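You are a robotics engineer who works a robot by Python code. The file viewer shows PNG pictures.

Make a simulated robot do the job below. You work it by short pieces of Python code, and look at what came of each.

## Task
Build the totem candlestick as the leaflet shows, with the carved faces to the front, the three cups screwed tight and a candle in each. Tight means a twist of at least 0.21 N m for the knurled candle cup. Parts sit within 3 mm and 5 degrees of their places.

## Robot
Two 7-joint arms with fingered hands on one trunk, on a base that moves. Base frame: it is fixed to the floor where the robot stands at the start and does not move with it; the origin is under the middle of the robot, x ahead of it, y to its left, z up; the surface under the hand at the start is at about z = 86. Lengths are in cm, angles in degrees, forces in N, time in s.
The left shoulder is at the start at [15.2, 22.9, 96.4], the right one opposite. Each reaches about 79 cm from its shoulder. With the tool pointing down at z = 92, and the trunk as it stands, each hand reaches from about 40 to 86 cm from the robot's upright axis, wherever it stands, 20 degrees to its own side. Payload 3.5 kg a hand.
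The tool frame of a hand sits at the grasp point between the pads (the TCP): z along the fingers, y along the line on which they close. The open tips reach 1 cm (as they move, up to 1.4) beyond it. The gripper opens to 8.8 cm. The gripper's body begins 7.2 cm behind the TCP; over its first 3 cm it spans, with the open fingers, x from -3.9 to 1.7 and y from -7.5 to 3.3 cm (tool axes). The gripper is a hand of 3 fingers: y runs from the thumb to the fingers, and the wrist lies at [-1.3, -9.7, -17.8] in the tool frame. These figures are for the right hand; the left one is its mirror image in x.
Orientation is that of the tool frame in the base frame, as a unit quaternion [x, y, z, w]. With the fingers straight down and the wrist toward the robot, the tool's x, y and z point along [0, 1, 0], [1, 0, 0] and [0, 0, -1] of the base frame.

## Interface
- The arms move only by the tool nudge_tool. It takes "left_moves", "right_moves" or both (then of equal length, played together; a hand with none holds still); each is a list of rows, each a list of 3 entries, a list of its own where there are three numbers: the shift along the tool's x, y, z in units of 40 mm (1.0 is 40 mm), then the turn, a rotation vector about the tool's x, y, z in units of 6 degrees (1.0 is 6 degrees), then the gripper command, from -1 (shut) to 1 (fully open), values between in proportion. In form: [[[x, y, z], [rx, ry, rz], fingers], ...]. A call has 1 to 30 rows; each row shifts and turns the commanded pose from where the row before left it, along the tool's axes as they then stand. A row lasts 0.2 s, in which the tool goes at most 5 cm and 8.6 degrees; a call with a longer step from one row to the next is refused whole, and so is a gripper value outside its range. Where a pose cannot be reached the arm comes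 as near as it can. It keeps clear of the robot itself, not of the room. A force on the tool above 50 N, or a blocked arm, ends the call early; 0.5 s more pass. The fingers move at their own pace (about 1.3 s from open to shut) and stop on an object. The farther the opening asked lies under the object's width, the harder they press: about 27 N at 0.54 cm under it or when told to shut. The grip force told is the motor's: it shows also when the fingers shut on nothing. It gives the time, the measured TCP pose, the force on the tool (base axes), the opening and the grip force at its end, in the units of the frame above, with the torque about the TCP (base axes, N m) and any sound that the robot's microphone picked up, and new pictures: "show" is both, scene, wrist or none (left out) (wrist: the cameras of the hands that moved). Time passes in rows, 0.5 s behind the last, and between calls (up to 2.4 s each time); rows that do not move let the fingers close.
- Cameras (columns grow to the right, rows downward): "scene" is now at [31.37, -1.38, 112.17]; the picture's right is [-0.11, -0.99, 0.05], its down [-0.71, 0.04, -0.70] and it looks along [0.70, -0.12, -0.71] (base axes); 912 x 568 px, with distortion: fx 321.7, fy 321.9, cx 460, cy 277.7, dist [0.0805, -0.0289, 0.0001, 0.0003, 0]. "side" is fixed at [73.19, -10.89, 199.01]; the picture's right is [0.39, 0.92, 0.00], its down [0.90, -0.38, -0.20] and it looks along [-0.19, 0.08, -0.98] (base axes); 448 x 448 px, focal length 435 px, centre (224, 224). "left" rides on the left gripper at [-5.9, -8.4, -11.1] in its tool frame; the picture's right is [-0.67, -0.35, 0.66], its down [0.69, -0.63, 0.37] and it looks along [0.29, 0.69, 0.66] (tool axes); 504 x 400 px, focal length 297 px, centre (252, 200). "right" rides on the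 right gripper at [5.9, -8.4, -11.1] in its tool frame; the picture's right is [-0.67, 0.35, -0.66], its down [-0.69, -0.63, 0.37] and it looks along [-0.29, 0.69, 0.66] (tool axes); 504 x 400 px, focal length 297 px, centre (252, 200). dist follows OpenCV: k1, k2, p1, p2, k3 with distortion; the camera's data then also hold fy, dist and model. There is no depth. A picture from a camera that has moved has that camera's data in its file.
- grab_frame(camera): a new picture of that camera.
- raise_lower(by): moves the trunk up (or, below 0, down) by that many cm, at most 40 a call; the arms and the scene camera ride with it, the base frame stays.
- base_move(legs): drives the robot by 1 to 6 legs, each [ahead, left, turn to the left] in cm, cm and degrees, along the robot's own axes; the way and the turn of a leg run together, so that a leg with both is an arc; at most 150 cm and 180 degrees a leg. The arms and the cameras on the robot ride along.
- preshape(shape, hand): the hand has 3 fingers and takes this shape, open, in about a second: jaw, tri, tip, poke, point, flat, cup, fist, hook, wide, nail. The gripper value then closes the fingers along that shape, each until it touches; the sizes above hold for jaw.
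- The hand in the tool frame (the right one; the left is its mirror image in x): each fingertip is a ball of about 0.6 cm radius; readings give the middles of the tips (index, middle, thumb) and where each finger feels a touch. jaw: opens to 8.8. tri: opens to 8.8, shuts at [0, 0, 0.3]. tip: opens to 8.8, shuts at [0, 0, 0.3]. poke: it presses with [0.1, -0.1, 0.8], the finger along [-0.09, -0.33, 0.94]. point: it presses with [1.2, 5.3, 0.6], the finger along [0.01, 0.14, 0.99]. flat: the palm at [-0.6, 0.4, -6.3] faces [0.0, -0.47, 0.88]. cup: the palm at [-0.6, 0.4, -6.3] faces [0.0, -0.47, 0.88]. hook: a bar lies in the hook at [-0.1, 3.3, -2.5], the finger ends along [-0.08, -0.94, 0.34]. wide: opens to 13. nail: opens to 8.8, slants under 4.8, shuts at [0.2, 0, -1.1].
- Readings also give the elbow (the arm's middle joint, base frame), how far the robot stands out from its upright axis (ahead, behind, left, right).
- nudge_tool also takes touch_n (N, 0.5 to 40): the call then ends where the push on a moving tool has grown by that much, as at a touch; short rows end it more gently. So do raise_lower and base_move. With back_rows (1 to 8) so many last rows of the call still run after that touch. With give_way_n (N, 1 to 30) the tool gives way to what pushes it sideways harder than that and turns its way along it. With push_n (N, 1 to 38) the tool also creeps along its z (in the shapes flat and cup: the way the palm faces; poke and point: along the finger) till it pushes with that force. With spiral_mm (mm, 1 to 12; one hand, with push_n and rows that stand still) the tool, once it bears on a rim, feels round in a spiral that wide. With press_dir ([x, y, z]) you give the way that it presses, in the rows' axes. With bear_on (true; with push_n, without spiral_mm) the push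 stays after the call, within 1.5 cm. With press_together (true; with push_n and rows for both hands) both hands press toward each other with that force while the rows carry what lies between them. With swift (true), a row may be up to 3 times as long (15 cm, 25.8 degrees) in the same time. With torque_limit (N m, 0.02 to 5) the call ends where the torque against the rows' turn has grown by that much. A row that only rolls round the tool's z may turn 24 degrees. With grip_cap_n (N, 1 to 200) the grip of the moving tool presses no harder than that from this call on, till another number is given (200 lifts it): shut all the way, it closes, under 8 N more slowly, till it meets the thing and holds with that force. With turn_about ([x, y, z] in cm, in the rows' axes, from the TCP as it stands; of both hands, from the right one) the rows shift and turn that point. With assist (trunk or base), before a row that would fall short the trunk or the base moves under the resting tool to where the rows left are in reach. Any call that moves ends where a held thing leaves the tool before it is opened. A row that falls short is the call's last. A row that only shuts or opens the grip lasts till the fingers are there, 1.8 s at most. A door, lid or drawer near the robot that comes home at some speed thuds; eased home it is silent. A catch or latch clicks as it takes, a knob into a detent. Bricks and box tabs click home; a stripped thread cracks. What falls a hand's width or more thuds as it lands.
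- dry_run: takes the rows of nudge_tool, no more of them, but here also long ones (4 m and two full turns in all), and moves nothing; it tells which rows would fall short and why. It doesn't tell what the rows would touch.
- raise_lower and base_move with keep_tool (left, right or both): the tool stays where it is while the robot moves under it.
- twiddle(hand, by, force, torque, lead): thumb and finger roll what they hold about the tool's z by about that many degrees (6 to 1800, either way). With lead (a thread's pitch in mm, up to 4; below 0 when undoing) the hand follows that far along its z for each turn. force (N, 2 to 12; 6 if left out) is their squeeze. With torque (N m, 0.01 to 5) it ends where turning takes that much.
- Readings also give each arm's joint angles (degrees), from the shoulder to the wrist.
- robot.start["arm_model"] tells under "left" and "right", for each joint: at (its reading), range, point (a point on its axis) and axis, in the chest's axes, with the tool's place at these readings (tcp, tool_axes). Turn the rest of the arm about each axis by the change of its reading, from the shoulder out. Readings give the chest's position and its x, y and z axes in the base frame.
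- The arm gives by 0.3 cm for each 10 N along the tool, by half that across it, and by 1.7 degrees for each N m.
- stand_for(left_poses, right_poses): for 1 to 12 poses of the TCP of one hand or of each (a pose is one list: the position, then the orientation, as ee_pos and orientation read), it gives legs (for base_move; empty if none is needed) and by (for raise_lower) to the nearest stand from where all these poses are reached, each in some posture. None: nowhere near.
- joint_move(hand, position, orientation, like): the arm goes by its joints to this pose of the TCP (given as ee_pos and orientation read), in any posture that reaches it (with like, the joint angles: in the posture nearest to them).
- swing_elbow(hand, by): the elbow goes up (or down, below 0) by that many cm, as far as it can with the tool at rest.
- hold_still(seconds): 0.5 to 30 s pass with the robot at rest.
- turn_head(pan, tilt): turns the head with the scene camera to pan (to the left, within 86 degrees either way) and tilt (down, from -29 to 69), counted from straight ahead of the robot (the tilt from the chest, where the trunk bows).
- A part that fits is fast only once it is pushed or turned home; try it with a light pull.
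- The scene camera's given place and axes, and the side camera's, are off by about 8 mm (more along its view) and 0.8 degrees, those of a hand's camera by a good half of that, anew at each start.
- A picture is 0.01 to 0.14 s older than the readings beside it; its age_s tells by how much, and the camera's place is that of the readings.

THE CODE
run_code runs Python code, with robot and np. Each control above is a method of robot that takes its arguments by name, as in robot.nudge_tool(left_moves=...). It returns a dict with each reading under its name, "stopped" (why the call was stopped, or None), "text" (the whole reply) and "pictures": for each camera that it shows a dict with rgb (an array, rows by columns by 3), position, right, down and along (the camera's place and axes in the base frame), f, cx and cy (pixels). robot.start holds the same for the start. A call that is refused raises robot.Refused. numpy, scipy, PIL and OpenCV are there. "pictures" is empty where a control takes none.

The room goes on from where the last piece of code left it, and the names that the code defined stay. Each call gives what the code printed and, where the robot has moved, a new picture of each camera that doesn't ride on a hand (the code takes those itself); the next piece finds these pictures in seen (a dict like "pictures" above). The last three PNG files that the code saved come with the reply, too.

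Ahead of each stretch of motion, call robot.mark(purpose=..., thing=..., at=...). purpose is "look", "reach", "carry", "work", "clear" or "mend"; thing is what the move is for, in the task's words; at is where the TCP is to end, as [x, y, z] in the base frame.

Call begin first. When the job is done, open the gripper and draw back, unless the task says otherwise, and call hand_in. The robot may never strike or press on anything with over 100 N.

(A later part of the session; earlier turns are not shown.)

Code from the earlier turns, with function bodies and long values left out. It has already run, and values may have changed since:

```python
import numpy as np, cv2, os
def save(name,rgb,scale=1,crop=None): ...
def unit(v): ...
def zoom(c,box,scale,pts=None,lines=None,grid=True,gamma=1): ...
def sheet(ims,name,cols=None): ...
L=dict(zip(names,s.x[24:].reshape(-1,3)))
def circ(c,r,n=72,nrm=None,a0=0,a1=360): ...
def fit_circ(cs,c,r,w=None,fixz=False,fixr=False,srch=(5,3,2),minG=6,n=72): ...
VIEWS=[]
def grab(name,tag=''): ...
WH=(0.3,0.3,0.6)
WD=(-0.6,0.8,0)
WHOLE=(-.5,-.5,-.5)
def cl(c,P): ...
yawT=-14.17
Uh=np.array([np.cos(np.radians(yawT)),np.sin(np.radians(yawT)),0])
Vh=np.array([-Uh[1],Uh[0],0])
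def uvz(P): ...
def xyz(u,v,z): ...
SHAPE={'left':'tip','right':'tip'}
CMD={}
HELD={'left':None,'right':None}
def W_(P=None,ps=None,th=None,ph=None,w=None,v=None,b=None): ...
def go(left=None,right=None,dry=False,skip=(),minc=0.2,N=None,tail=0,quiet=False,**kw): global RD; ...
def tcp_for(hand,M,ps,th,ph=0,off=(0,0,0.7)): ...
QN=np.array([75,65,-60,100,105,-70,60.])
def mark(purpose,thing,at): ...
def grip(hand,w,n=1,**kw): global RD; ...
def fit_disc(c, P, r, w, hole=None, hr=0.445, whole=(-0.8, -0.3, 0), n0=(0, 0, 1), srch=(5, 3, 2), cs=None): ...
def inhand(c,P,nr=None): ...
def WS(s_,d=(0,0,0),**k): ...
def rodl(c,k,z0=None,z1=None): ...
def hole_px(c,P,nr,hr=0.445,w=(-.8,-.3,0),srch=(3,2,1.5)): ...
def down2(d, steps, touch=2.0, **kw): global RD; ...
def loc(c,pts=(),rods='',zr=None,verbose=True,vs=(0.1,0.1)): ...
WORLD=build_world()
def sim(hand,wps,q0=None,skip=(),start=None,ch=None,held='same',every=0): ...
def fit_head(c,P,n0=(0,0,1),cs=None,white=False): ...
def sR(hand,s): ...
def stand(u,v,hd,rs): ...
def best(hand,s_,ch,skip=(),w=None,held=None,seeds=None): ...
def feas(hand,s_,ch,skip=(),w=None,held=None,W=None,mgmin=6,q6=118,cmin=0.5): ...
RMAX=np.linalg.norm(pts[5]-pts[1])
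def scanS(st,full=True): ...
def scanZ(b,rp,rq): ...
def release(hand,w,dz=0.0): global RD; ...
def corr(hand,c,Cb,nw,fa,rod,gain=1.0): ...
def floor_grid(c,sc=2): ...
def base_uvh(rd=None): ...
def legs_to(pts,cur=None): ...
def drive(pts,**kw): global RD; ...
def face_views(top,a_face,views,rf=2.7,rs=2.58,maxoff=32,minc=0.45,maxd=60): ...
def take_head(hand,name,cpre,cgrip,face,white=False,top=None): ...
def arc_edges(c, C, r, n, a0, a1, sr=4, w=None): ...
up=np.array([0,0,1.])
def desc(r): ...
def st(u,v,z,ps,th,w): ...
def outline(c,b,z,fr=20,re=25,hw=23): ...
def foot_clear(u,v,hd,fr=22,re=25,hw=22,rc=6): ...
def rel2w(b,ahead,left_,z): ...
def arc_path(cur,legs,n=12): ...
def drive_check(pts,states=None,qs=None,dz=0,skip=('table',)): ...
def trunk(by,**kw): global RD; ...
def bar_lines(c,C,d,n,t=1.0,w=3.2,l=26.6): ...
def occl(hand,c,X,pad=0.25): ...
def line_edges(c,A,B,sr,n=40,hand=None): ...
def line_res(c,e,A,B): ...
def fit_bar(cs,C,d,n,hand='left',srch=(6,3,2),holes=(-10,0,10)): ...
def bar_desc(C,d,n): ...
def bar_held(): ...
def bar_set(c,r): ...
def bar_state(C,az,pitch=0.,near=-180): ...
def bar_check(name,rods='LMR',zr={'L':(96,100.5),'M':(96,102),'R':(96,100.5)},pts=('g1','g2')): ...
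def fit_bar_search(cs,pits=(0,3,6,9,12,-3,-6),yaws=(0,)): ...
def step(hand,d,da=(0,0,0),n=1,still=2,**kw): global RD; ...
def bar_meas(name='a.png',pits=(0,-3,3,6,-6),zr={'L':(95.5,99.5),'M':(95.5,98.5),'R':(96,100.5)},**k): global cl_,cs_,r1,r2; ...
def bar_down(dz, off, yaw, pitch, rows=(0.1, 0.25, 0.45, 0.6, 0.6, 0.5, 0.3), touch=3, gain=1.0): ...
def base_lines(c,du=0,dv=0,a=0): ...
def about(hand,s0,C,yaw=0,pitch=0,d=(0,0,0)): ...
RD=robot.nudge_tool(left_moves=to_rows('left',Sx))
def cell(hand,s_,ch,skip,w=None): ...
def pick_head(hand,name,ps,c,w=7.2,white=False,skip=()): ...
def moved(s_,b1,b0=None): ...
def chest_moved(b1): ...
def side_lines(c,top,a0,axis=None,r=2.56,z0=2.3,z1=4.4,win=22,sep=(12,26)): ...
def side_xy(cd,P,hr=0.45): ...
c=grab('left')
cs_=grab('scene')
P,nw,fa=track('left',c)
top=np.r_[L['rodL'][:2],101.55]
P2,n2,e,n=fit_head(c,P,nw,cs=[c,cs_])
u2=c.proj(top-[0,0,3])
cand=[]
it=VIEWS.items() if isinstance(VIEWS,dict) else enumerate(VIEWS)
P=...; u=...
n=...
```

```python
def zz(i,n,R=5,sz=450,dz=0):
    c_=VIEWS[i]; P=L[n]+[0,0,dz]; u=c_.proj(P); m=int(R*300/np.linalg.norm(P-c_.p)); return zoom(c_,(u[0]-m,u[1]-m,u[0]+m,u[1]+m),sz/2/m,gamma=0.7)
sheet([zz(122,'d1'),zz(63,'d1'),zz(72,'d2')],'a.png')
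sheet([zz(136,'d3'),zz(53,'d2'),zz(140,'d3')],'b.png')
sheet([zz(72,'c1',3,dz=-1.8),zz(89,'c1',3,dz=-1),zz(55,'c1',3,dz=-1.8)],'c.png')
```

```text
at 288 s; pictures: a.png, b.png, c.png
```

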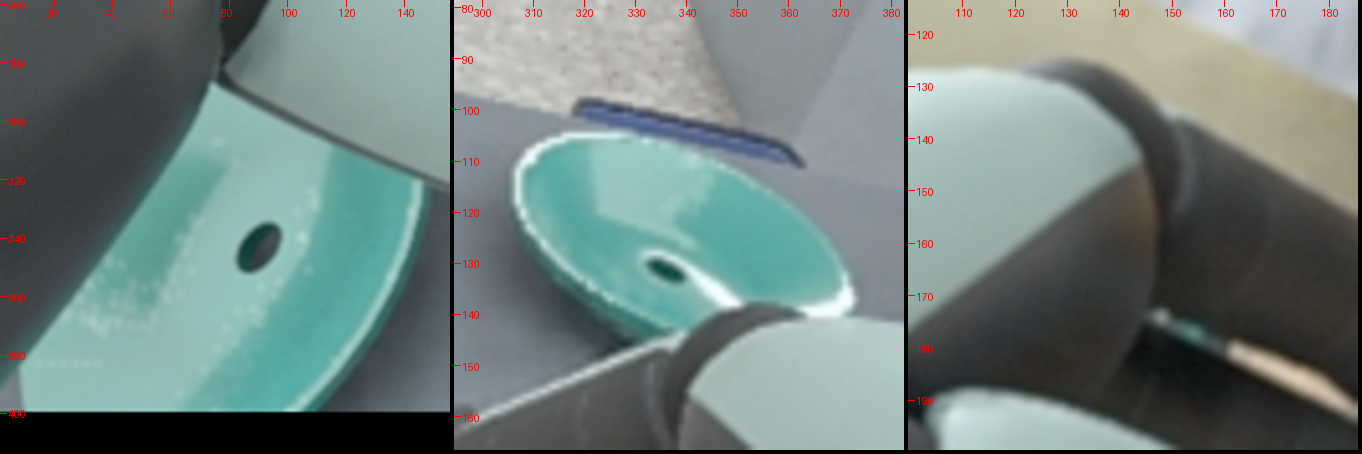

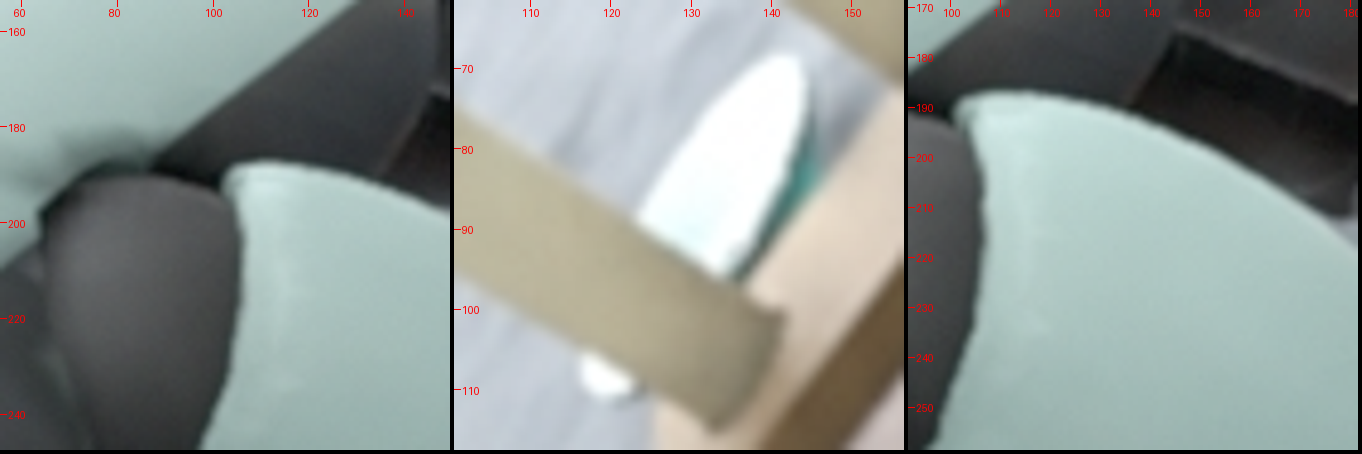

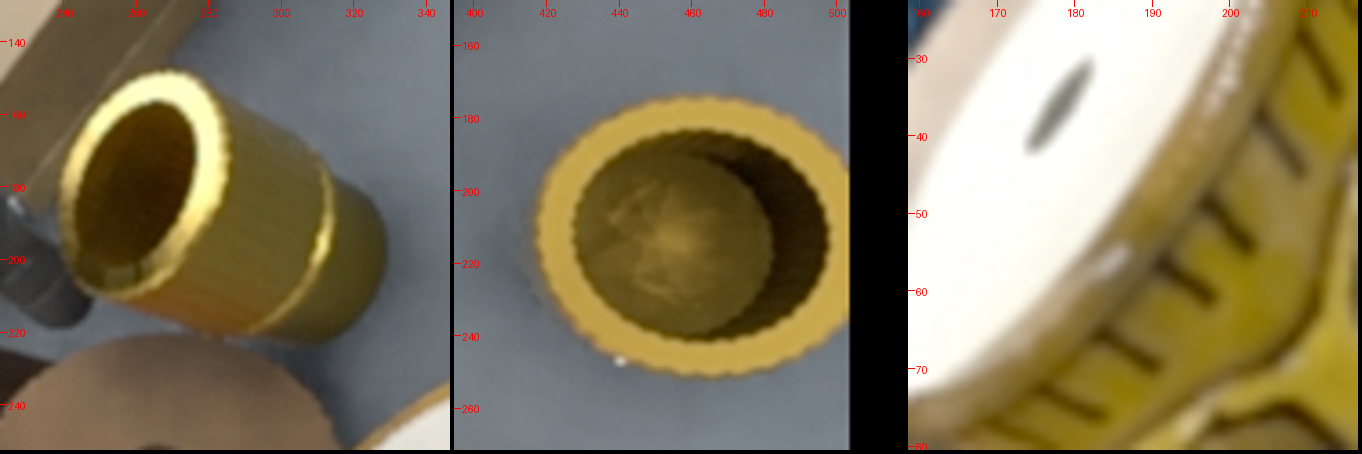

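```python
WORLD['hL2']=('cyl',L['rodL'][:2].copy(),2.75,95.9,101.6)
def stt(u,v,z,ps,th=0,w=8.8): return np.r_[xyz(u,v,z),ps,th,0,w]
def rng(hand,u,v,z,th,ch,skip,w,pss,cmin=0.5,dzs=(0,)):
    ok=[]
    for ps in pss:
        g=True
        for dz in dzs:
            r=feas(hand,stt(u,v,z+dz,ps,th,w),ch,skip=skip,w=w,cmin=cmin)
            if r is None or r[0] is None: g=False;break
        ok.append(g)
    out=[];a=None
    for p,g in list(zip(pss,ok))+[(None,False)]:
        if g and a is None: a=p
        if g: b=p
        if not g and a is not None: out.append('%d..%d'%(a,b)); a=None
    return ','.join(out) or '-'
pss=list(range(-200,-20,15))
import time; t0=time.time()
for S in [(16.5,58.5,-92,12),(16.5,58.5,-92,4),(10,60,-85,8),(5,62,-80,8),(20,64,-95,6)]:
    ch=stand(*S)
    print(S,'foot',round(foot_clear(*S[:3]),1),'d3',rng('left',40.5,4.9,87.3,10,ch,('table','d3'),8.8,pss),'c3',rng('left',38.2,-5.8,89,0,ch,('table','c3'),5,pss),
      'set(22,25)',rng('left',22,25,87.3,10,ch,('table',),8.8,pss),'set(10,24)',rng('left',10,24,87.3,10,ch,('table',),8.8,pss),time.time()-t0)
```

```text
(16.5, 58.5, -92, 12) foot 4.0 d3 -170..-65 c3 -170..-110 set(22,25) -200..-170 set(10,24) -200..-110 1.9030404090881348
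(16.5, 58.5, -92, 4) foot 4.0 d3 -170..-50 c3 -155..-110 set(22,25) -200..-200 set(10,24) -185..-155 4.535504341125488
(10, 60, -85, 8) foot 4.7 d3 -155..-35 c3 -155..-110 set(22,25) -200..-170 set(10,24) -200..-140 6.714247941970825
(5, 62, -80, 8) foot 5.5 d3 -140..-35 c3 -140..-110 set(22,25) -200..-140 set(10,24) -200..-125,-80..-80 8.485926389694214
(20, 64, -95, 6) foot 8.7 d3 -155..-35 c3 -170..-110 set(22,25) -200..-170 set(10,24) -200..-95 10.77252459526062
at 288 s; pictures: none, as the robot has not moved
```

```python
W0=dict(WORLD)
pss=list(range(-90,100,15))
def front(S):
    ch=stand(*S); print(S,'foot',round(foot_clear(*S[:3]),1))
    sk=('table','rodM','rodL','rodR','ye','bl')
    for h in ('right','left'):
        o=[]
        for nm,(u,v,z,th,w,sk_) in {'d1':(-1.9,25.3,87.3,10,8.8,('d1',)),'d3p':(10,24,87.3,10,8.8,()),'d2':(2.2,-32,87.3,10,8.8,('d2',)),'dL':(0,10,103,10,7.3,()),'dM':(0,0,108.5,10,7.3,()),'dR':(0,-10,103,10,7.3,()),
           'c1':(-10,-12.8,89,0,5,('c1',)),'c2':(16.2,15.8,89,0,5,('c2',)),'cL':(0,10,105,0,3,()),'cM':(0,0,110.5,0,3,()),'cR':(0,-10,105,0,3,())}.items():
            if h=='left' and nm in('d2',): continue
            o.append(nm+' '+rng(h,u,v,z,th,ch,sk+sk_,w,pss))
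        print('  ',h,' | '.join(o))
for S in [(-48.5,0,0,12),(-48.5,15,0,12),(-48,30,-20,12),(-48.5,0,0,20)]:
    front(S)
```

```text
(-48.5, 0, 0, 12) foot 9.1
   right d1 -15..45 | d3p - | d2 -45..75 | dL -45..90 | dM -60..75 | dR -45..90 | c1 75..90 | c2 15..45 | cL -45..90 | cM -45..90 | cR -60..90
   left d1 -90..30 | d3p -75..30,60..60 | dL -90..45 | dM -75..60 | dR -90..45 | c1 -90..30 | c2 -30..45 | cL -90..60 | cM -90..45 | cR -90..45
(-48.5, 15, 0, 12) foot 9.1
   right d1 -45..30 | d3p -60..-45 | d2 -60..45 | dL -45..90 | dM -60..75 | dR -60..75 | c1 60..90 | c2 -15..15 | cL -60..90 | cM -60..90 | cR -60..90
   left d1 -90..0 | d3p -90..15,45..45 | dL -90..45 | dM -90..45 | dR -75..30 | c1 -90..0 | c2 -30..45 | cL -90..45 | cM -90..0 | cR -90..0
(-48, 30, -20, 12) foot 6.1
   right d1 -60..-45,-15..45 | d3p -75..-15 | d2 -75..0 | dL -75..60 | dM -90..45 | dR -90..30 | c1 -75..75 | c2 -15..45 | cL -75..75 | cM -90..45 | cR -90..45
   left d1 -90..-15 | d3p -90..0 | dL -90..30 | dM -90..30 | dR -60..-15 | c1 -90..-30 | c2 -30..45 | cL -90..30 | cM -90..-15 | cR -60..-45
(-48.5, 0, 0, 20) foot 9.1
   right d1 0..45 | d3p - | d2 -45..75 | dL -60..90 | dM -60..90 | dR -45..90 | c1 0..90 | c2 - | cL -60..90 | cM -60..90 | cR -75..90
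   left d1 -90..30 | d3p -75..45 | dL -90..45 | dM -90..60 | dR -90..60 | c1 -90..30 | c2 -30..45 | cL -90..75 | cM -90..60 | cR -90..60
at 288 s; pictures: none, as the robot has not moved
```

```python
s0=CMD['left'].copy(); s0[6]=6.8; R=sR('left',s0)
wps=[W_(s0[:3]-R[:,2]*4.5+[0,0,1.0],v=2.0,b=2.5),W_(xyz(5.5,21,108),ps=-120,th=14,ph=0,w=8.8)]
q,sA=sim('left',wps,start=s0,held=None,skip=('table',))
drive_check([(17,61,-92)],states={'left':sA,'right':CMD['right']},qs={'left':q})
ch=stand(17,61,-92,12)
pss=list(range(-200,-20,10))
for th in (0,10):
  print('d3',rng('left',40.5,4.9,87.3,th,ch,('table','d3'),8.8,pss),'c3',rng('left',38.2,-5.8,89,0,ch,('table','c3'),5,pss),'set(10,24)',rng('left',10,24,87.3,th,ch,('table',),8.8,pss))
for ps in (-110,-130,-150):
    print(ps,best('left',stt(40.5,4.9,87.3,ps,8),ch,('table','d3'))); print('    ',best('left',stt(10,24,87.3,ps,8),ch,('table','d3'))); print('    ',best('left',stt(38.2,-5.8,89,ps,0,5),ch,('table','c3')))
```

```text
  left 7 [(0.5, 'hL2', 5, 0), (2.0, 'rodL', 20, 4), (2.1, 'bar', 20, 0), (3.2, 'rodM', 26, 2)] ik 0.0 margin 13 j4 [ 35.  95.  13. 131. 138. -87.  56.] elbow [ 35.  43. 113.]
legs [[-3.5, 34.7, -1.6]] foot 4.1
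  left [(5.1, 'leaf', 26, 8), (6.8, 'hL2', 20, 0), (7.7, 'rodL', 20, 0)] ends [ 39.25  23.13 108.  ]
  right [(13.4, 'hL2', 10, 12), (14.3, 'rodL', 10, 12), (32.2, 'ye', 10, 4)] ends [-10.7   21.5  111.78]
d3 -180..-40 c3 -170..-100 set(10,24) -200..-90,-60..-60
d3 -170..-50 c3 -170..-100 set(10,24) -200..-110
-110 mg36(j4) q[47, 67, -27, 108, 88, -76, 49] elb[65, 35, 100] [(3.8, 'c3', 23), (4.8, 'foot', 10)]
     mg14(j4) q[87, 30, -74, 130, 78, -112, 135] elb[43, 21, 103] [(4.4, 'base', 10), (4.7, 'c2', 26)]
     mg61(j4) q[71, 57, -46, 83, 85, -75, 41] elb[58, 27, 103] [(3.1, 'strut3', 35), (3.5, 'd3', 2)]
-130 mg44(j4) q[46, 61, -20, 99, 103, -84, 21] elb[63, 34, 97] [(3.3, 'foot', 10), (4.0, 'c3', 23)]
     mg14(j4) q[86, 37, -73, 129, 72, -89, 104] elb[47, 21, 104] [(4.3, 'base', 23), (5.3, 'd1', 12)]
     mg67(j5) q[67, 51, -33, 75, 96, -81, 12] elb[57, 27, 100] [(3.0, 'foot', 10), (4.0, 'd3', 2)]
-150 mg46(j5) q[49, 54, -16, 89, 117, -99, 2] elb[60, 32, 96] [(2.4, 'foot', 10), (4.3, 'strut3', 10)]
     mg18(j4) q[84, 40, -70, 125, 78, -73, 71] elb[49, 22, 104] [(3.8, 'd1', 10), (4.9, 'base', 24)]
     mg58(j5) q[68, 43, -22, 62, 106, -96, -11] elb[53, 25, 99] [(2.6, 'foot', 10), (4.8, 'd3', 1)]
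at 288 s; pictures: none, as the robot has not moved
```

```python
mark('clear','red head',xyz(5.5,21,108))
release('left',6.8,dz=0.1)
s0=CMD['left'].copy(); R=sR('left',s0)
go(left=[W_(s0[:3]-R[:,2]*4.5+[0,0,1.0],v=2.0,b=2.5),W_(xyz(5.5,21,108),ps=-120,th=14,ph=0,w=8.8)],skip=('table',))
cs1=grab('scene')
mark('reach','teal dish',xyz(39.3,23,108))
drive([(17,61,-92)])
c=grab('left'); cs_=grab('scene'); cd=grab('side')
top=np.r_[L['rodL'][:2],101.55]
print(side_lines(cs1,top,-90,None,2.56,win=12),side_lines(cs_,top,-90,None,2.56,win=12))
save(c.rgb,'a.png')
```

```text
left released t 289.8 None w 6.97 F [0.7, 0.6, 0.3] []
left rows 7 clear [(0.5, 'hL2', 5, 0), (1.9, 'rodL', 20, 4)] ik 0.02 q [ 34.  95.  14. 131. 138. -87.  56.]
left t 291.7 uvz [  5.5   20.89 107.97] ang [-119.93   13.99   -0.34] w 8.3 gf 0.0 dev [-0.03 -0.1  -0.03  0.07 -0.01 -0.34] F [0.0, 0.1, -0.4] T [-0.01, 0.0, 0.02] q [33.6, 92.9, 14.8, 131.2, 137.0, -88.1, 57.3]
   left joints allow a turn about the tool's z of : [50.0, -100.0]
t 294.4 stop None base [ 17.32  61.47 -91.83] stands out [47.0, 25.8, 59.9, 57.2]
left [ 39.58  23.24 107.91] [-121.46   13.8    -0.07    8.8 ] [34.1, 93.5, 14.1, 131.1, 137.2, -88.0, 57.2]
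right [-10.33  21.67 111.86] [-89.22  29.38   0.07   7.6 ] [62.1, 126.5, -31.0, 127.9, 145.8, -51.7, 50.3]
mid -92.5 sep 19 depth -0.37 view -62 mid -95.5 sep 19 depth -0.42 view -121
Traceback (most recent call last):
  File "code191", line 11, in <module>
    save(c.rgb,'a.png')
    ~~~~^^^^^^^^^^^^^^^
  File "code1", line 11, in save
    im=Image.fromarray(np.asarray(rgb).astype(np.uint8))
                       ~~~~~~~~~~~~~~~~~~~~~~^^^^^^^^^^
ValueError: invalid literal for int() with base 10: np.str_('a.png')
at 294 s; pictures: scene, side
```

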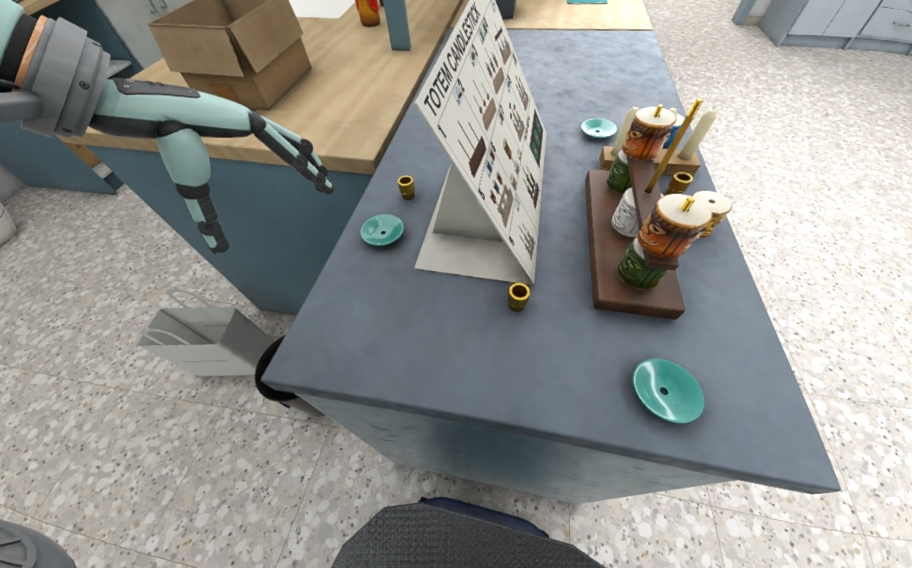

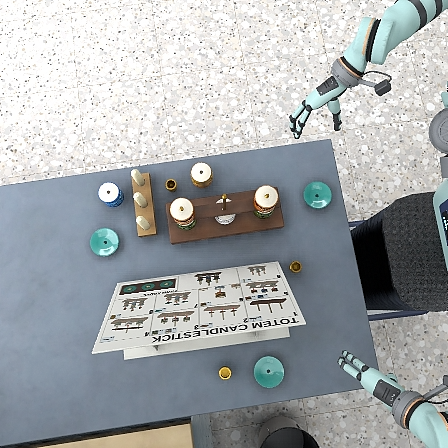

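```python
loc(cs_,(),'M',{'M':(96.5,107.5)} if False else None,vs=(0.4,0.4)) if False else None
```

```text
at 294 s; pictures: none, as the robot has not moved
```

```python
loc(cs_,('d1','d2','d3','ye'),'M',{'M':(97,107.5)},vs=(0.4,0.4))
loc(c,('d3',),'',vs=(0.4,0.4))
for k in (cs1,cs_):
    C,r,e,E=fit_circ([k],np.r_[L['rodL'][:2],101.58],2.545,w=WH,fixz=True); print(uvz(C),r,e,side_lines(k,C,-90,None,2.56,win=12))
for n,r_,w_ in (('d3',3.66,WD),('d1',3.66,WD)):
    for k in (cs_,cd):
        C,r,e,E=fit_circ([k],L[n],r_,w=w_,fixz=True); print(n,k.name,uvz(C),r,e)
u=cs_.proj(L['d3']); u1=cs_.proj(L['d1']); u2=cs_.proj(np.r_[L['rodL'][:2],98])
sheet([zoom(c,(0,0,504,400),1.2,lines=[cl(c,circ(L['d3'],3.66))]),zoom(cs_,(u1[0]-45,u1[1]-45,u1[0]+45,u1[1]+45),5,lines=[cl(cs_,circ(L['d1'],3.66))]),zoom(cs_,(u2[0]-55,u2[1]-55,u2[0]+55,u2[1]+55),4.4,gamma=0.7)],'a.png')
```

```text
scene  dv [-0.15  0.03 -0.04  0.06  0.07 -0.08] n 8 rms 0.49
left  dv [ 0.02 -0.02  0.01 -0.02 -0.01  0.01] n 1 rms 0.03
[  0.04   9.92 101.58] 2.590220901169989 0.13598921571903122 mid -92.5 sep 19 depth -0.35 view -62
[ -0.01  10.01 101.58] 2.5927743195593322 0.18033937669816033 mid -90.0 sep 20 depth -0.40 view -121
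d3 scene [40.53  4.94 87.51] 3.715903039450451 0.12119154136672819
d3 side [40.58  4.91 87.51] 3.715369339753987 0.11993666623227071
d1 scene [-1.9  25.35 87.51] 3.704596492861806 0.11788531923520137
d1 side [-1.94 25.34 87.51] 3.679346926177703 0.12318091700507741
at 294 s; pictures: a.png
```

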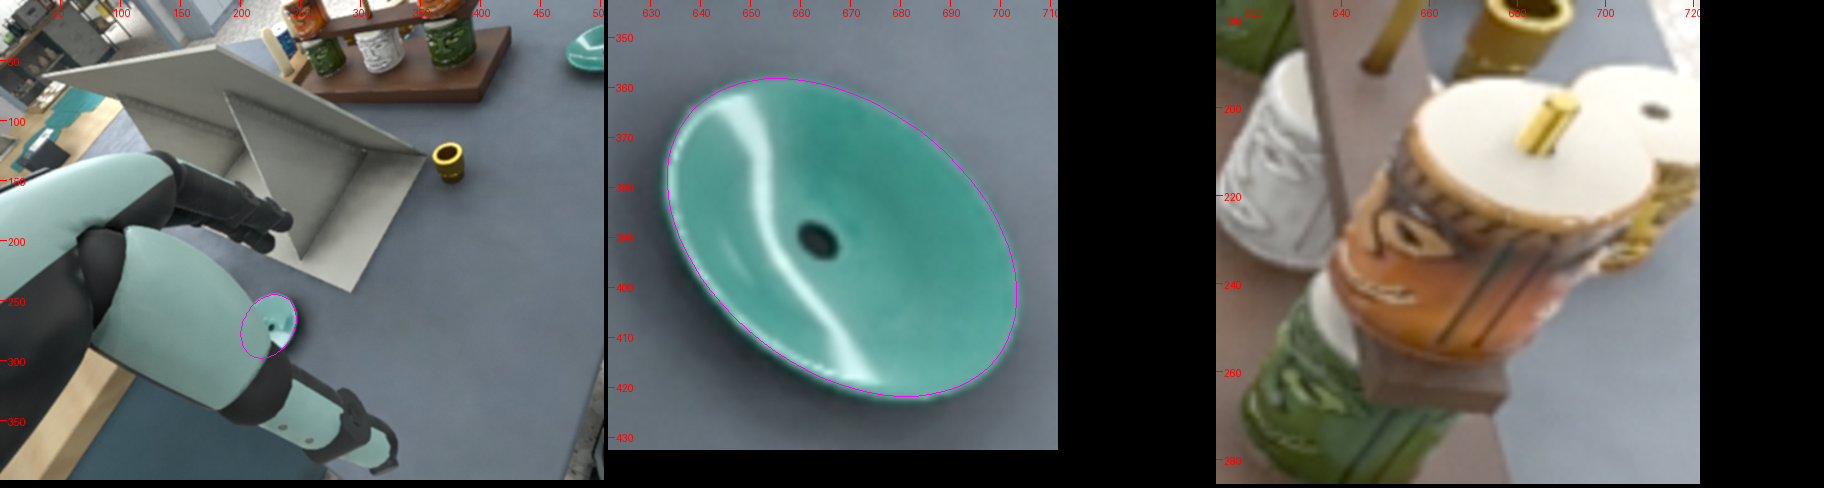

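```python
L['d3']=xyz(40.56,4.92,87.51)
def dish_state(hand,P,ps,th=8,dz=0.0,w=8.8):
    return np.r_[tcp_for(hand,np.r_[P[:2],P[2]-0.12+dz],ps,th,0,(0.12 if hand=='left' else -0.12,0,0.0)),ps,th,0,w]
sp=dish_state('left',L['d3'],-122)
print(uvz(sp[:3]))
mark('reach','teal dish',sp[:3])
go(left=[WS(sp,(0,0,7.5),b=4.5),WS(sp,(0,0,2.6),v=2)],skip=('d3',),tail=1)
c=grab('left','d3 hover'); cs_=grab('scene')
P,nr,e,n=fit_disc(c,L['d3'],3.7,WD); print(uvz(P),np.degrees([nr@Uh,nr@Vh]),e,n)
C,r,e,E=fit_circ([c],L['d3'],3.7,w=WD,fixz=True); print(uvz(C),r,e)
print('in tool',inhand(c,C)[0])
u=cs_.proj(L['d3'])
sheet([zoom(c,(0,0,504,400),1.6,lines=[cl(c,circ(C,r))],pts=E[0][::2]),zoom(cs_,(u[0]-55,u[1]-65,u[0]+55,u[1]+45),5.8,lines=[cl(cs_,circ(L['d3'],3.7))])],'a.png')
```

```text
[40.46  4.98 87.41]
left rows 10 clear [(2.9, 'table', 20, 9), (4.1, 'c3', 20, 8), (5.7, 'strut3', 10, 6), (9.2, 'leaf', 16, 2)] ik 0.02 q [ 49.  63. -23. 101.  99. -82.  33.]
left t 296.5 uvz [40.17  5.05 90.04] ang [-121.78    7.95    0.24] w 8.3 gf 0.1 dev [-0.27  0.13  0.03  0.22 -0.05  0.24] F [-0.2, 0.4, 0.4] T [0.0, -0.03, 0.03] q [48.4, 62.3, -22.0, 102.8, 99.0, -83.6, 34.1]
   left joints allow a turn about the tool's z of : [90.0, -100.0]
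[40.6   4.85 87.26] [0.01 1.53] 0.09181640810307169 56
[40.64  4.98 87.51] 3.686922725304552 0.14912787603555042
in tool [ 0.81 -0.24  2.42]
at 296 s; pictures: scene, side, a.png
```

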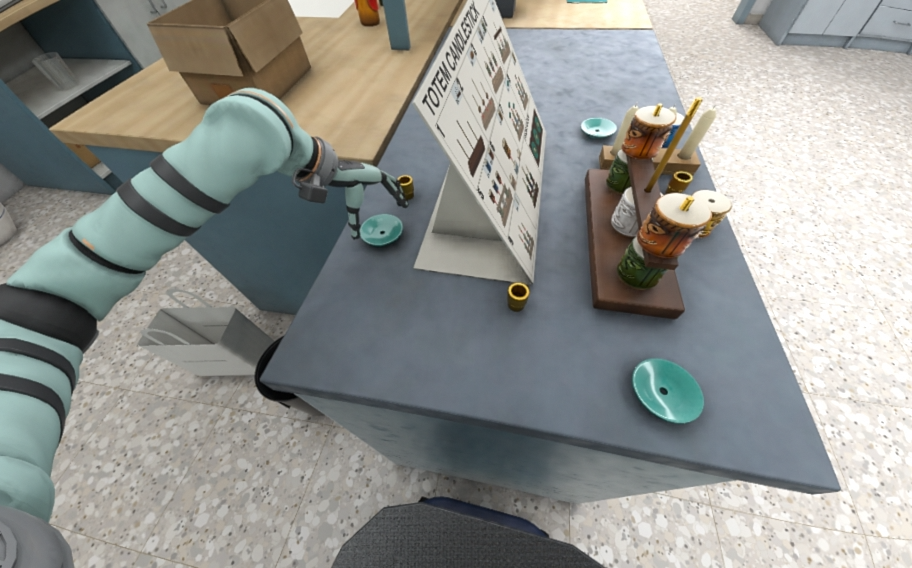

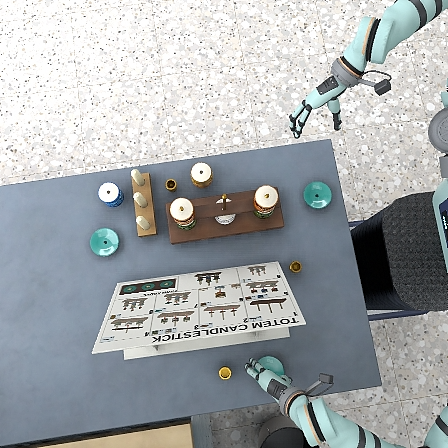

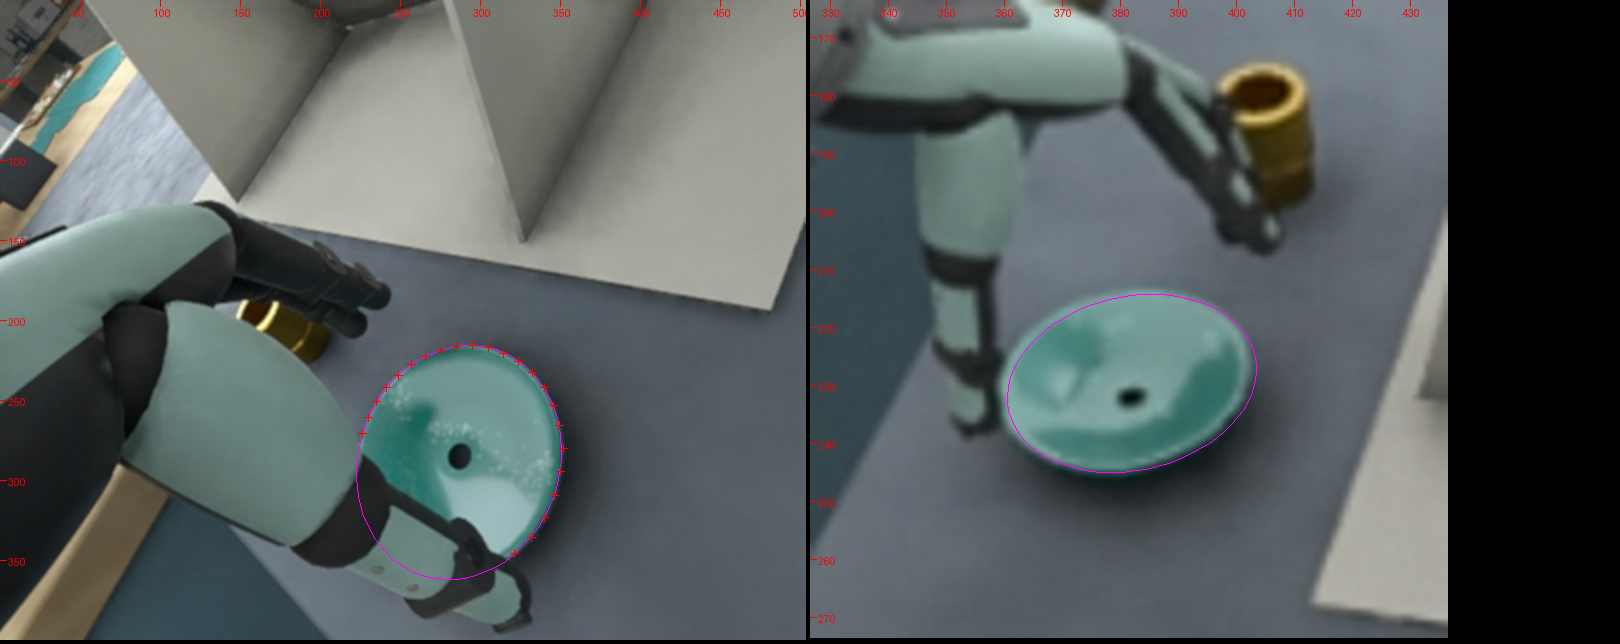

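```python
print(RD['left_fingertips'])
d=0.25*Uh-0.08*Vh
down2({'left':(d[0],d[1],-2.62)},[0.4,0.7,0.7,0.5,0.25,0.07],touch=4)
c=grab('left','d3 pre')
C,r,e,E=fit_circ([c],L['d3'],3.7,w=WD,fixz=True); print(uvz(C),r,e,'in tool',inhand(c,C)[0])
P,nr,e,n=fit_disc(c,C,3.7,WD); print(uvz(P),np.degrees([nr@Uh,nr@Vh]),e,n,inhand(c,P)[0])
print(RD['left_fingertips'])
cs_=grab('scene');u=cs_.proj(L['d3'])
sheet([zoom(c,(100,100,400,400),2.2,lines=[cl(c,circ(C,r))],pts=E[0][::2]),zoom(cs_,(u[0]-55,u[1]-65,u[0]+55,u[1]+45),5.8)],'a.png')
```

```text
[[-0.48, 5.03, 0.17], [0.85, 5.0, 0.47], [-0.03, -5.09, 0.06]]
t 298.3 stop: None
left z 87.36 dev [-0.25  0.18 -0.03  0.28 -0.1   0.14] F [0.8, 0.0, -0.5] T [0.01, 0.0, 0.05] w 8.3 gf 0.0
[40.49  4.91 87.51] 3.739708944199557 0.18834878927382215 in tool [ 0.15  0.07 -0.07]
[40.62  5.24 87.83] [ 1.63 -0.11] 0.16456515421929896 38 [ 0.05 -0.27 -0.37]
[[-0.48, 5.03, 0.17], [0.85, 5.0, 0.47], [-0.03, -5.09, 0.06]]
at 298 s; pictures: scene, side, a.png
```

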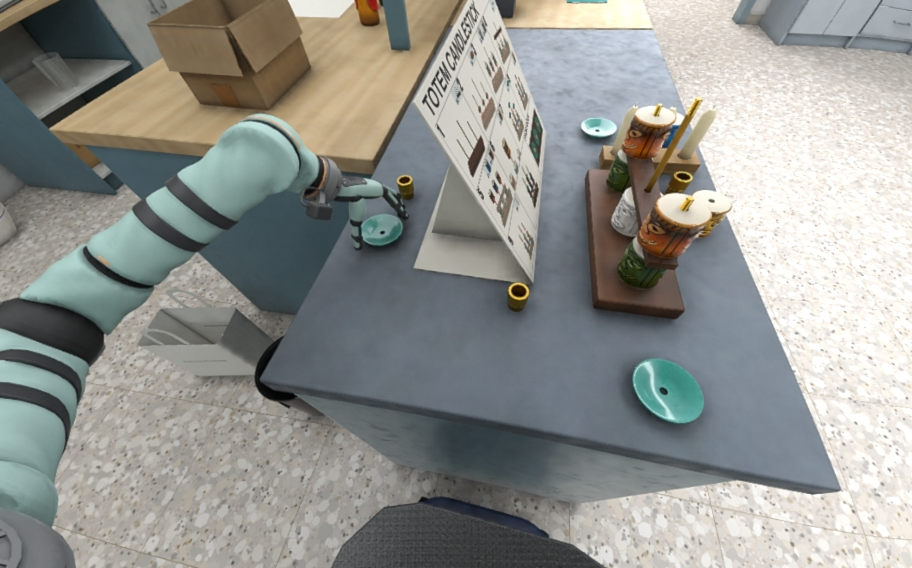

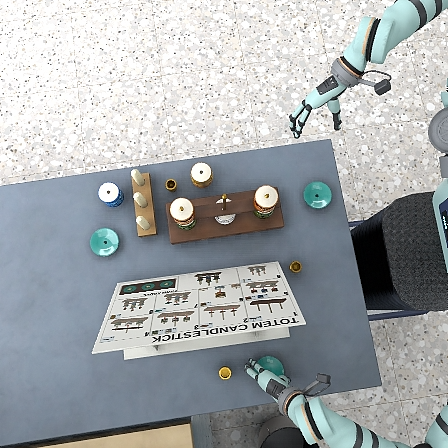

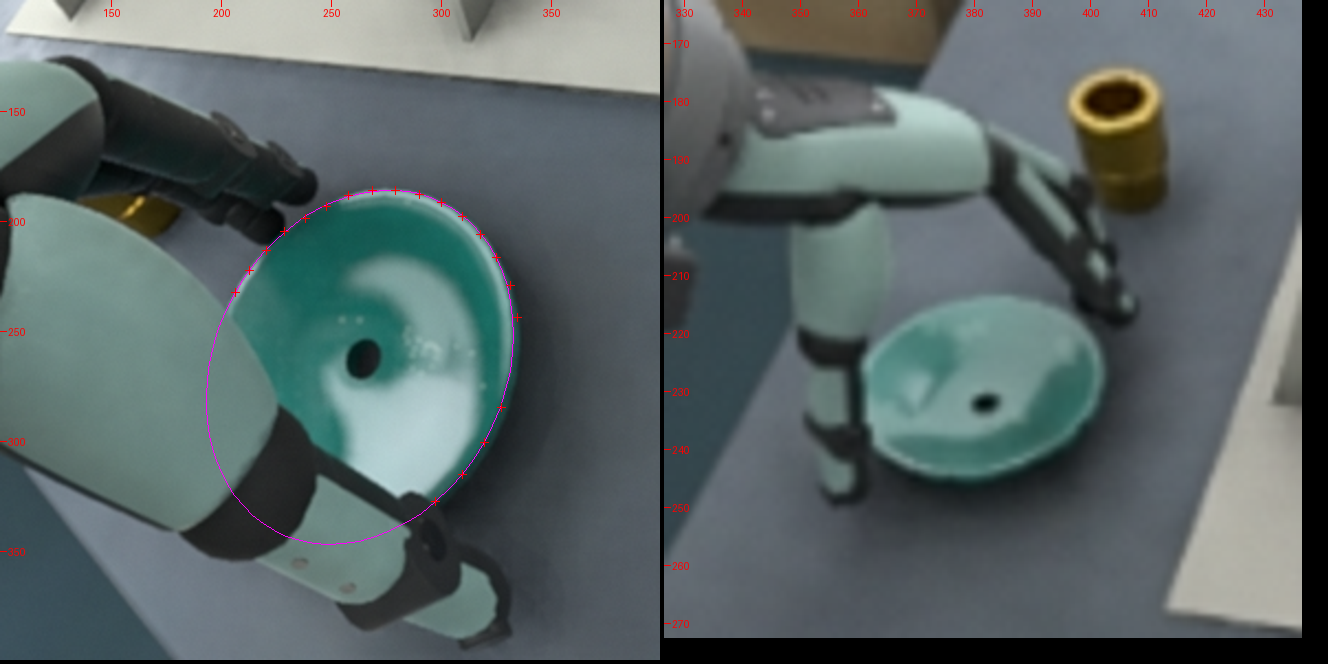

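```python
grip('left',0,n=2,grip_cap_n=6)
c2=grab('left','d3 gripped')
C2,r,e,E=fit_circ([c2],L['d3'],3.7,w=WD,fixz=True); print(uvz(C2),r,e,'in tool',inhand(c2,C2)[0])
cs_=grab('scene');u=cs_.proj(L['d3'])
sheet([zoom(c2,(100,100,400,400),2.2,lines=[cl(c2,circ(C2,r))],pts=E[0][::2]),zoom(cs_,(u[0]-55,u[1]-65,u[0]+55,u[1]+45),5.8)],'a.png')
```

```text
left t 299.6 stop: None pos [91.51, -6.59, 87.35] w 6.75 gf 6.4 F [0.6, -0.3, 0.2] tips [[-0.5, 4.01, 0.26], [0.87, 4.16, 0.32], [0.01, -3.93, 0.32]]
   left_mean force : [-0.03, 0.02, 0.17]
   left_touch : [[-0.34, 3.65, 0.21], [0.68, 3.81, -0.03], [-0.09, -3.38, 0.16]]
   right_mean force : [0.19, 0.04, -0.13]
[40.51  4.7  87.51] 3.888229865764476 0.23028265163812656 in tool [ 0.28  0.25 -0.1 ]
at 300 s; pictures: scene, side, a.png
```

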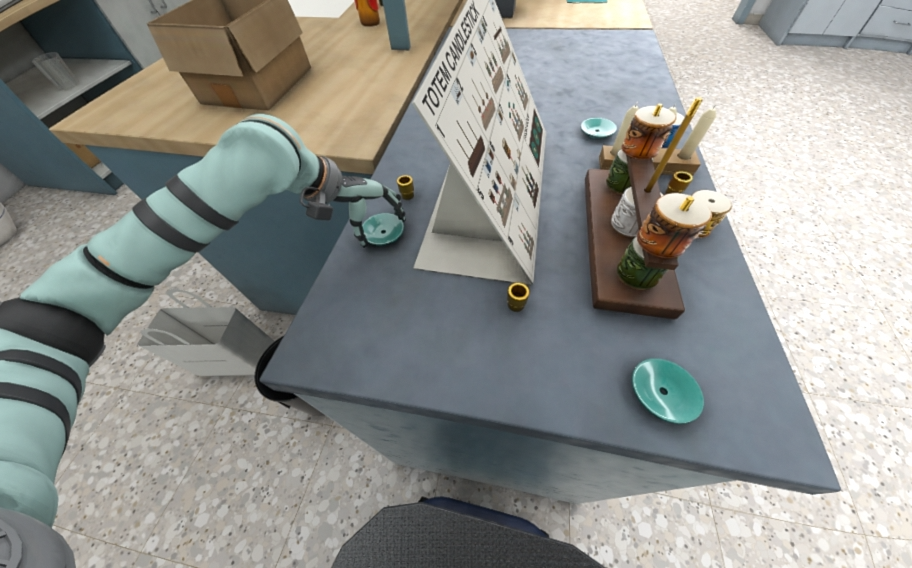

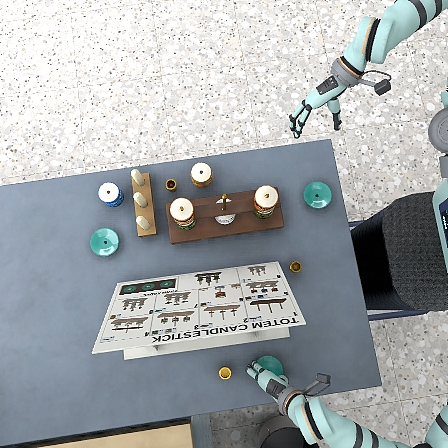

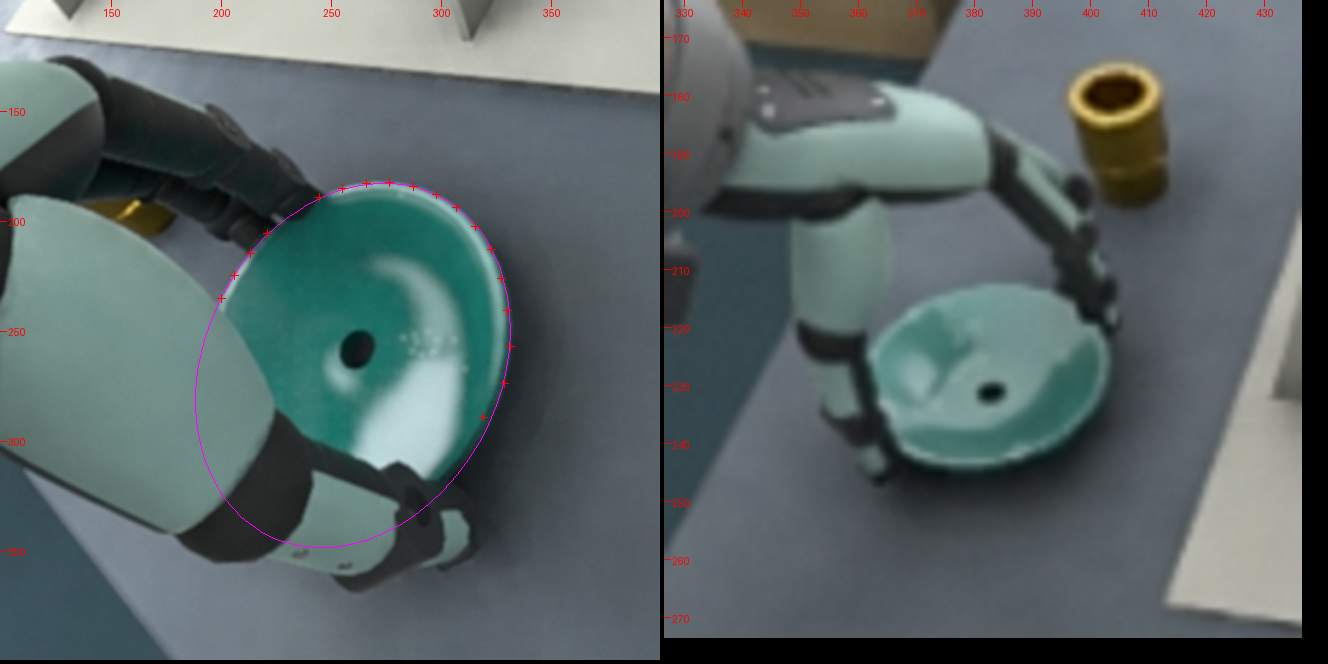

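```python
def disc_spheres(ct,nt,r=3.4,rad=0.35):
    a=np.linspace(0,2*np.pi,16,endpoint=False); e1=unit(np.cross(nt,[0,1,0])); e2=np.cross(nt,e1)
    ring=ct-0.15*nt+r*(np.outer(np.cos(a),e1)+np.outer(np.sin(a),e2)); ring2=ct-1.05*nt+1.3*(np.outer(np.cos(a[::2]),e1)+np.outer(np.sin(a[::2]),e2))
    P=np.r_[ring,ring2]; return np.c_[P,np.full(len(P),rad)]
ct,nt=inhand(c2,C2,np.array([0,0,1.])); HELD['left']=disc_spheres(ct,nt); WORLD.pop('d3')
mark('carry','teal dish',xyz(10,24,87.4))
s0=CMD['left'].copy()
go(left=[WS(s0,(0,0,3.0),v=1.2)],skip=('table',))
print(RD.get('left_touch'),RD['left_fingertips'])
c3_=grab('left','d3 lifted'); cs_=grab('scene')
# hole depth from views of the resting dishes
def dish_hole(c,P): 
    h=hole_px(c,P,up,hr=0.45,w=WHOLE,srch=(4,2.5,1.5)); return h
vs=[v for v in VIEWS if v.tag in('d3 hover','d3 pre')]
for v in vs:
    C,r,e,E=fit_circ([v],L['d3'],3.7,w=WD,fixz=True,fixr=True); h=dish_hole(v,C-[0,0,1.05]); d=v.ray(np.array([h[0]]))[0]; t=((C-v.p)[:2]@d[:2])/(d[:2]@d[:2]); X=v.p+t*d; print(v.tag,uvz(C),uvz(X),h[1:])
u=cs_.proj(L['d3']+[0,0,3])
sheet([zoom(c3_,(100,100,400,400),2.2),zoom(cs_,(u[0]-55,u[1]-65,u[0]+55,u[1]+45),5.8)],'a.png')
```

```text
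left rows 3 clear [(4.2, 'foot', 64, 0), (4.5, 'c3', 23, 2)] ik 0.01 q [ 49.  62. -22. 101. 100. -83.  32.]
left t 300.7 uvz [40.6   4.82 90.3 ] ang [-121.73    7.84    0.29] w 6.67 gf 5.7 dev [-0.13 -0.06 -0.09  0.27 -0.16  0.29] F [0.3, -1.1, 0.1] T [0.0, 0.01, -0.01] q [48.2, 61.9, -20.9, 102.0, 99.5, -84.8, 33.5]
   left_touch : [[-0.54, 3.71, 0.08], [0.7, 3.77, -0.1], [-0.16, -3.45, 0.22]]
   left joints allow a turn about the tool's z of : [90.0, -100.0]
[[-0.54, 3.71, 0.08], [0.7, 3.77, -0.1], [-0.16, -3.45, 0.22]] [[-0.5, 4.01, 0.26], [0.88, 3.97, 0.28], [0.01, -3.93, 0.32]]
d3 hover [40.66  4.97 87.51] [40.63  4.97 86.61] (np.float64(0.43955752373725343), np.float64(0.01710684717391347), 40)
d3 pre [40.46  4.96 87.51] [40.48  4.96 86.65] (np.float64(0.4509322368312421), np.float64(0.007138849508873484), 40)
at 301 s; pictures: scene, side, a.png
```

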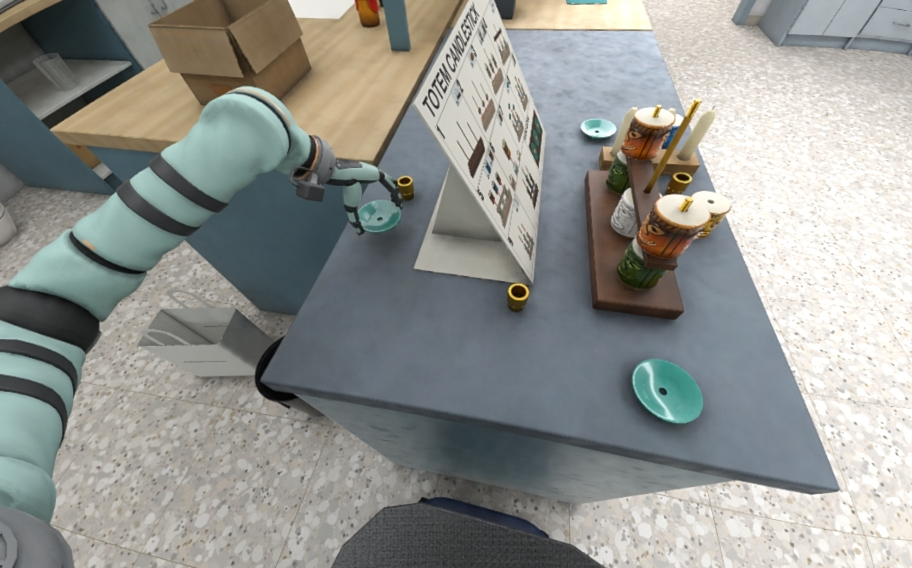

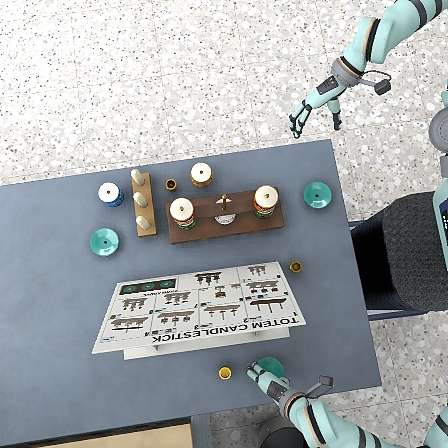

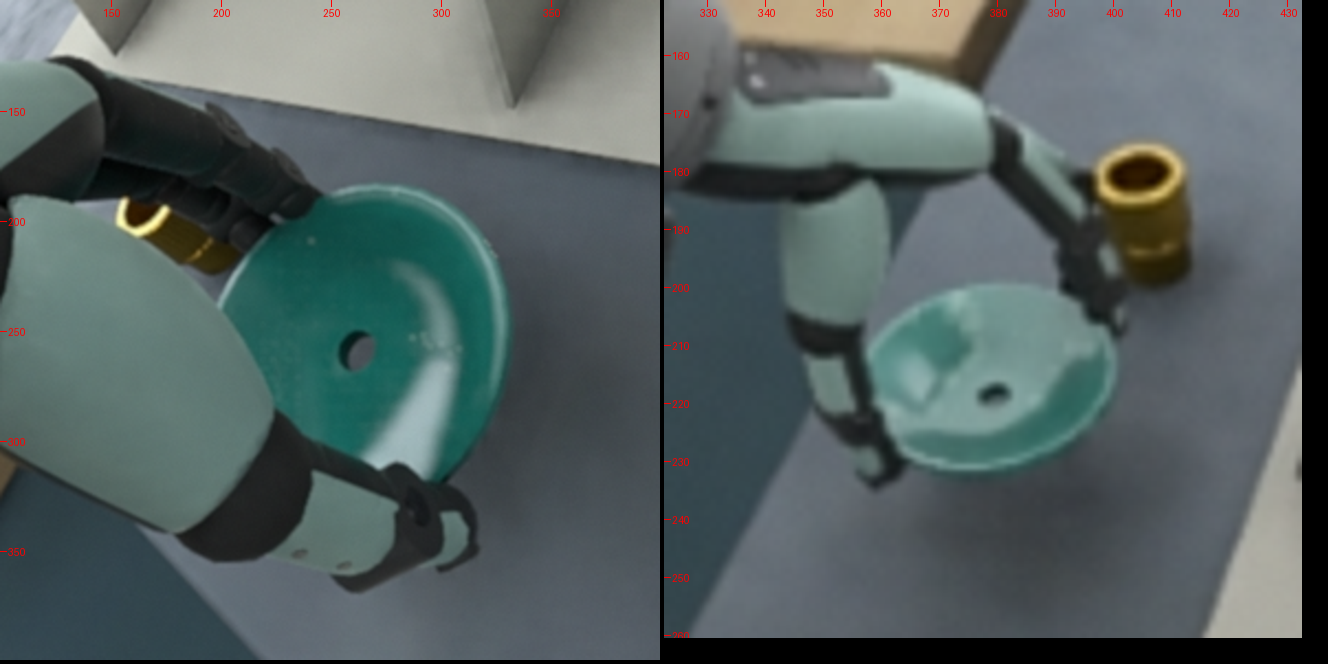

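```python
Pd=xyz(10,24,87.51)
sd=np.r_[Pd-sR('left',[0,0,0,-140,8,0])@ct,-140,8,0,0]
wps=[W_(xyz(39,19,91.5),ps=-125,b=7,v=3.5),W_(xyz(24,24.5,91),ps=-133,b=6,v=3.5),WS(sd,(0,0,2.2),b=2,v=3),WS(sd,(0,0,0.45),v=1)]
Sx=go(left=wps,dry=True,skip=('table',))
q,_=sim('left',wps,skip=('table',))
```

```text
left rows 15 clear [(3.0, 'c2', 23, 11), (4.6, 'd1', 65, 15), (4.7, 'c3', 23, 0), (5.0, 'foot', 10, 4)] ik 0.02 q [  55.   19.  -44.  125.   77. -114.   76.]
every row is in reach
left fingertips at the last pose, as now bent (base frame): [[62.8, 18.4, 87.6], [63.4, 17.2, 87.4], [70.1, 21.4, 87.5]]
  left 15 [(3.2, 'c2', 69, 12), (4.6, 'd1', 65, 15), (5.2, 'c3', 23, 0), (5.2, 'foot', 65, 3)] ik 0.0 margin 2 j4 [  55.   19.  -44.  125.   77. -114.   76.] elbow [44. 29. 89.]
at 301 s; pictures: scene, side
```

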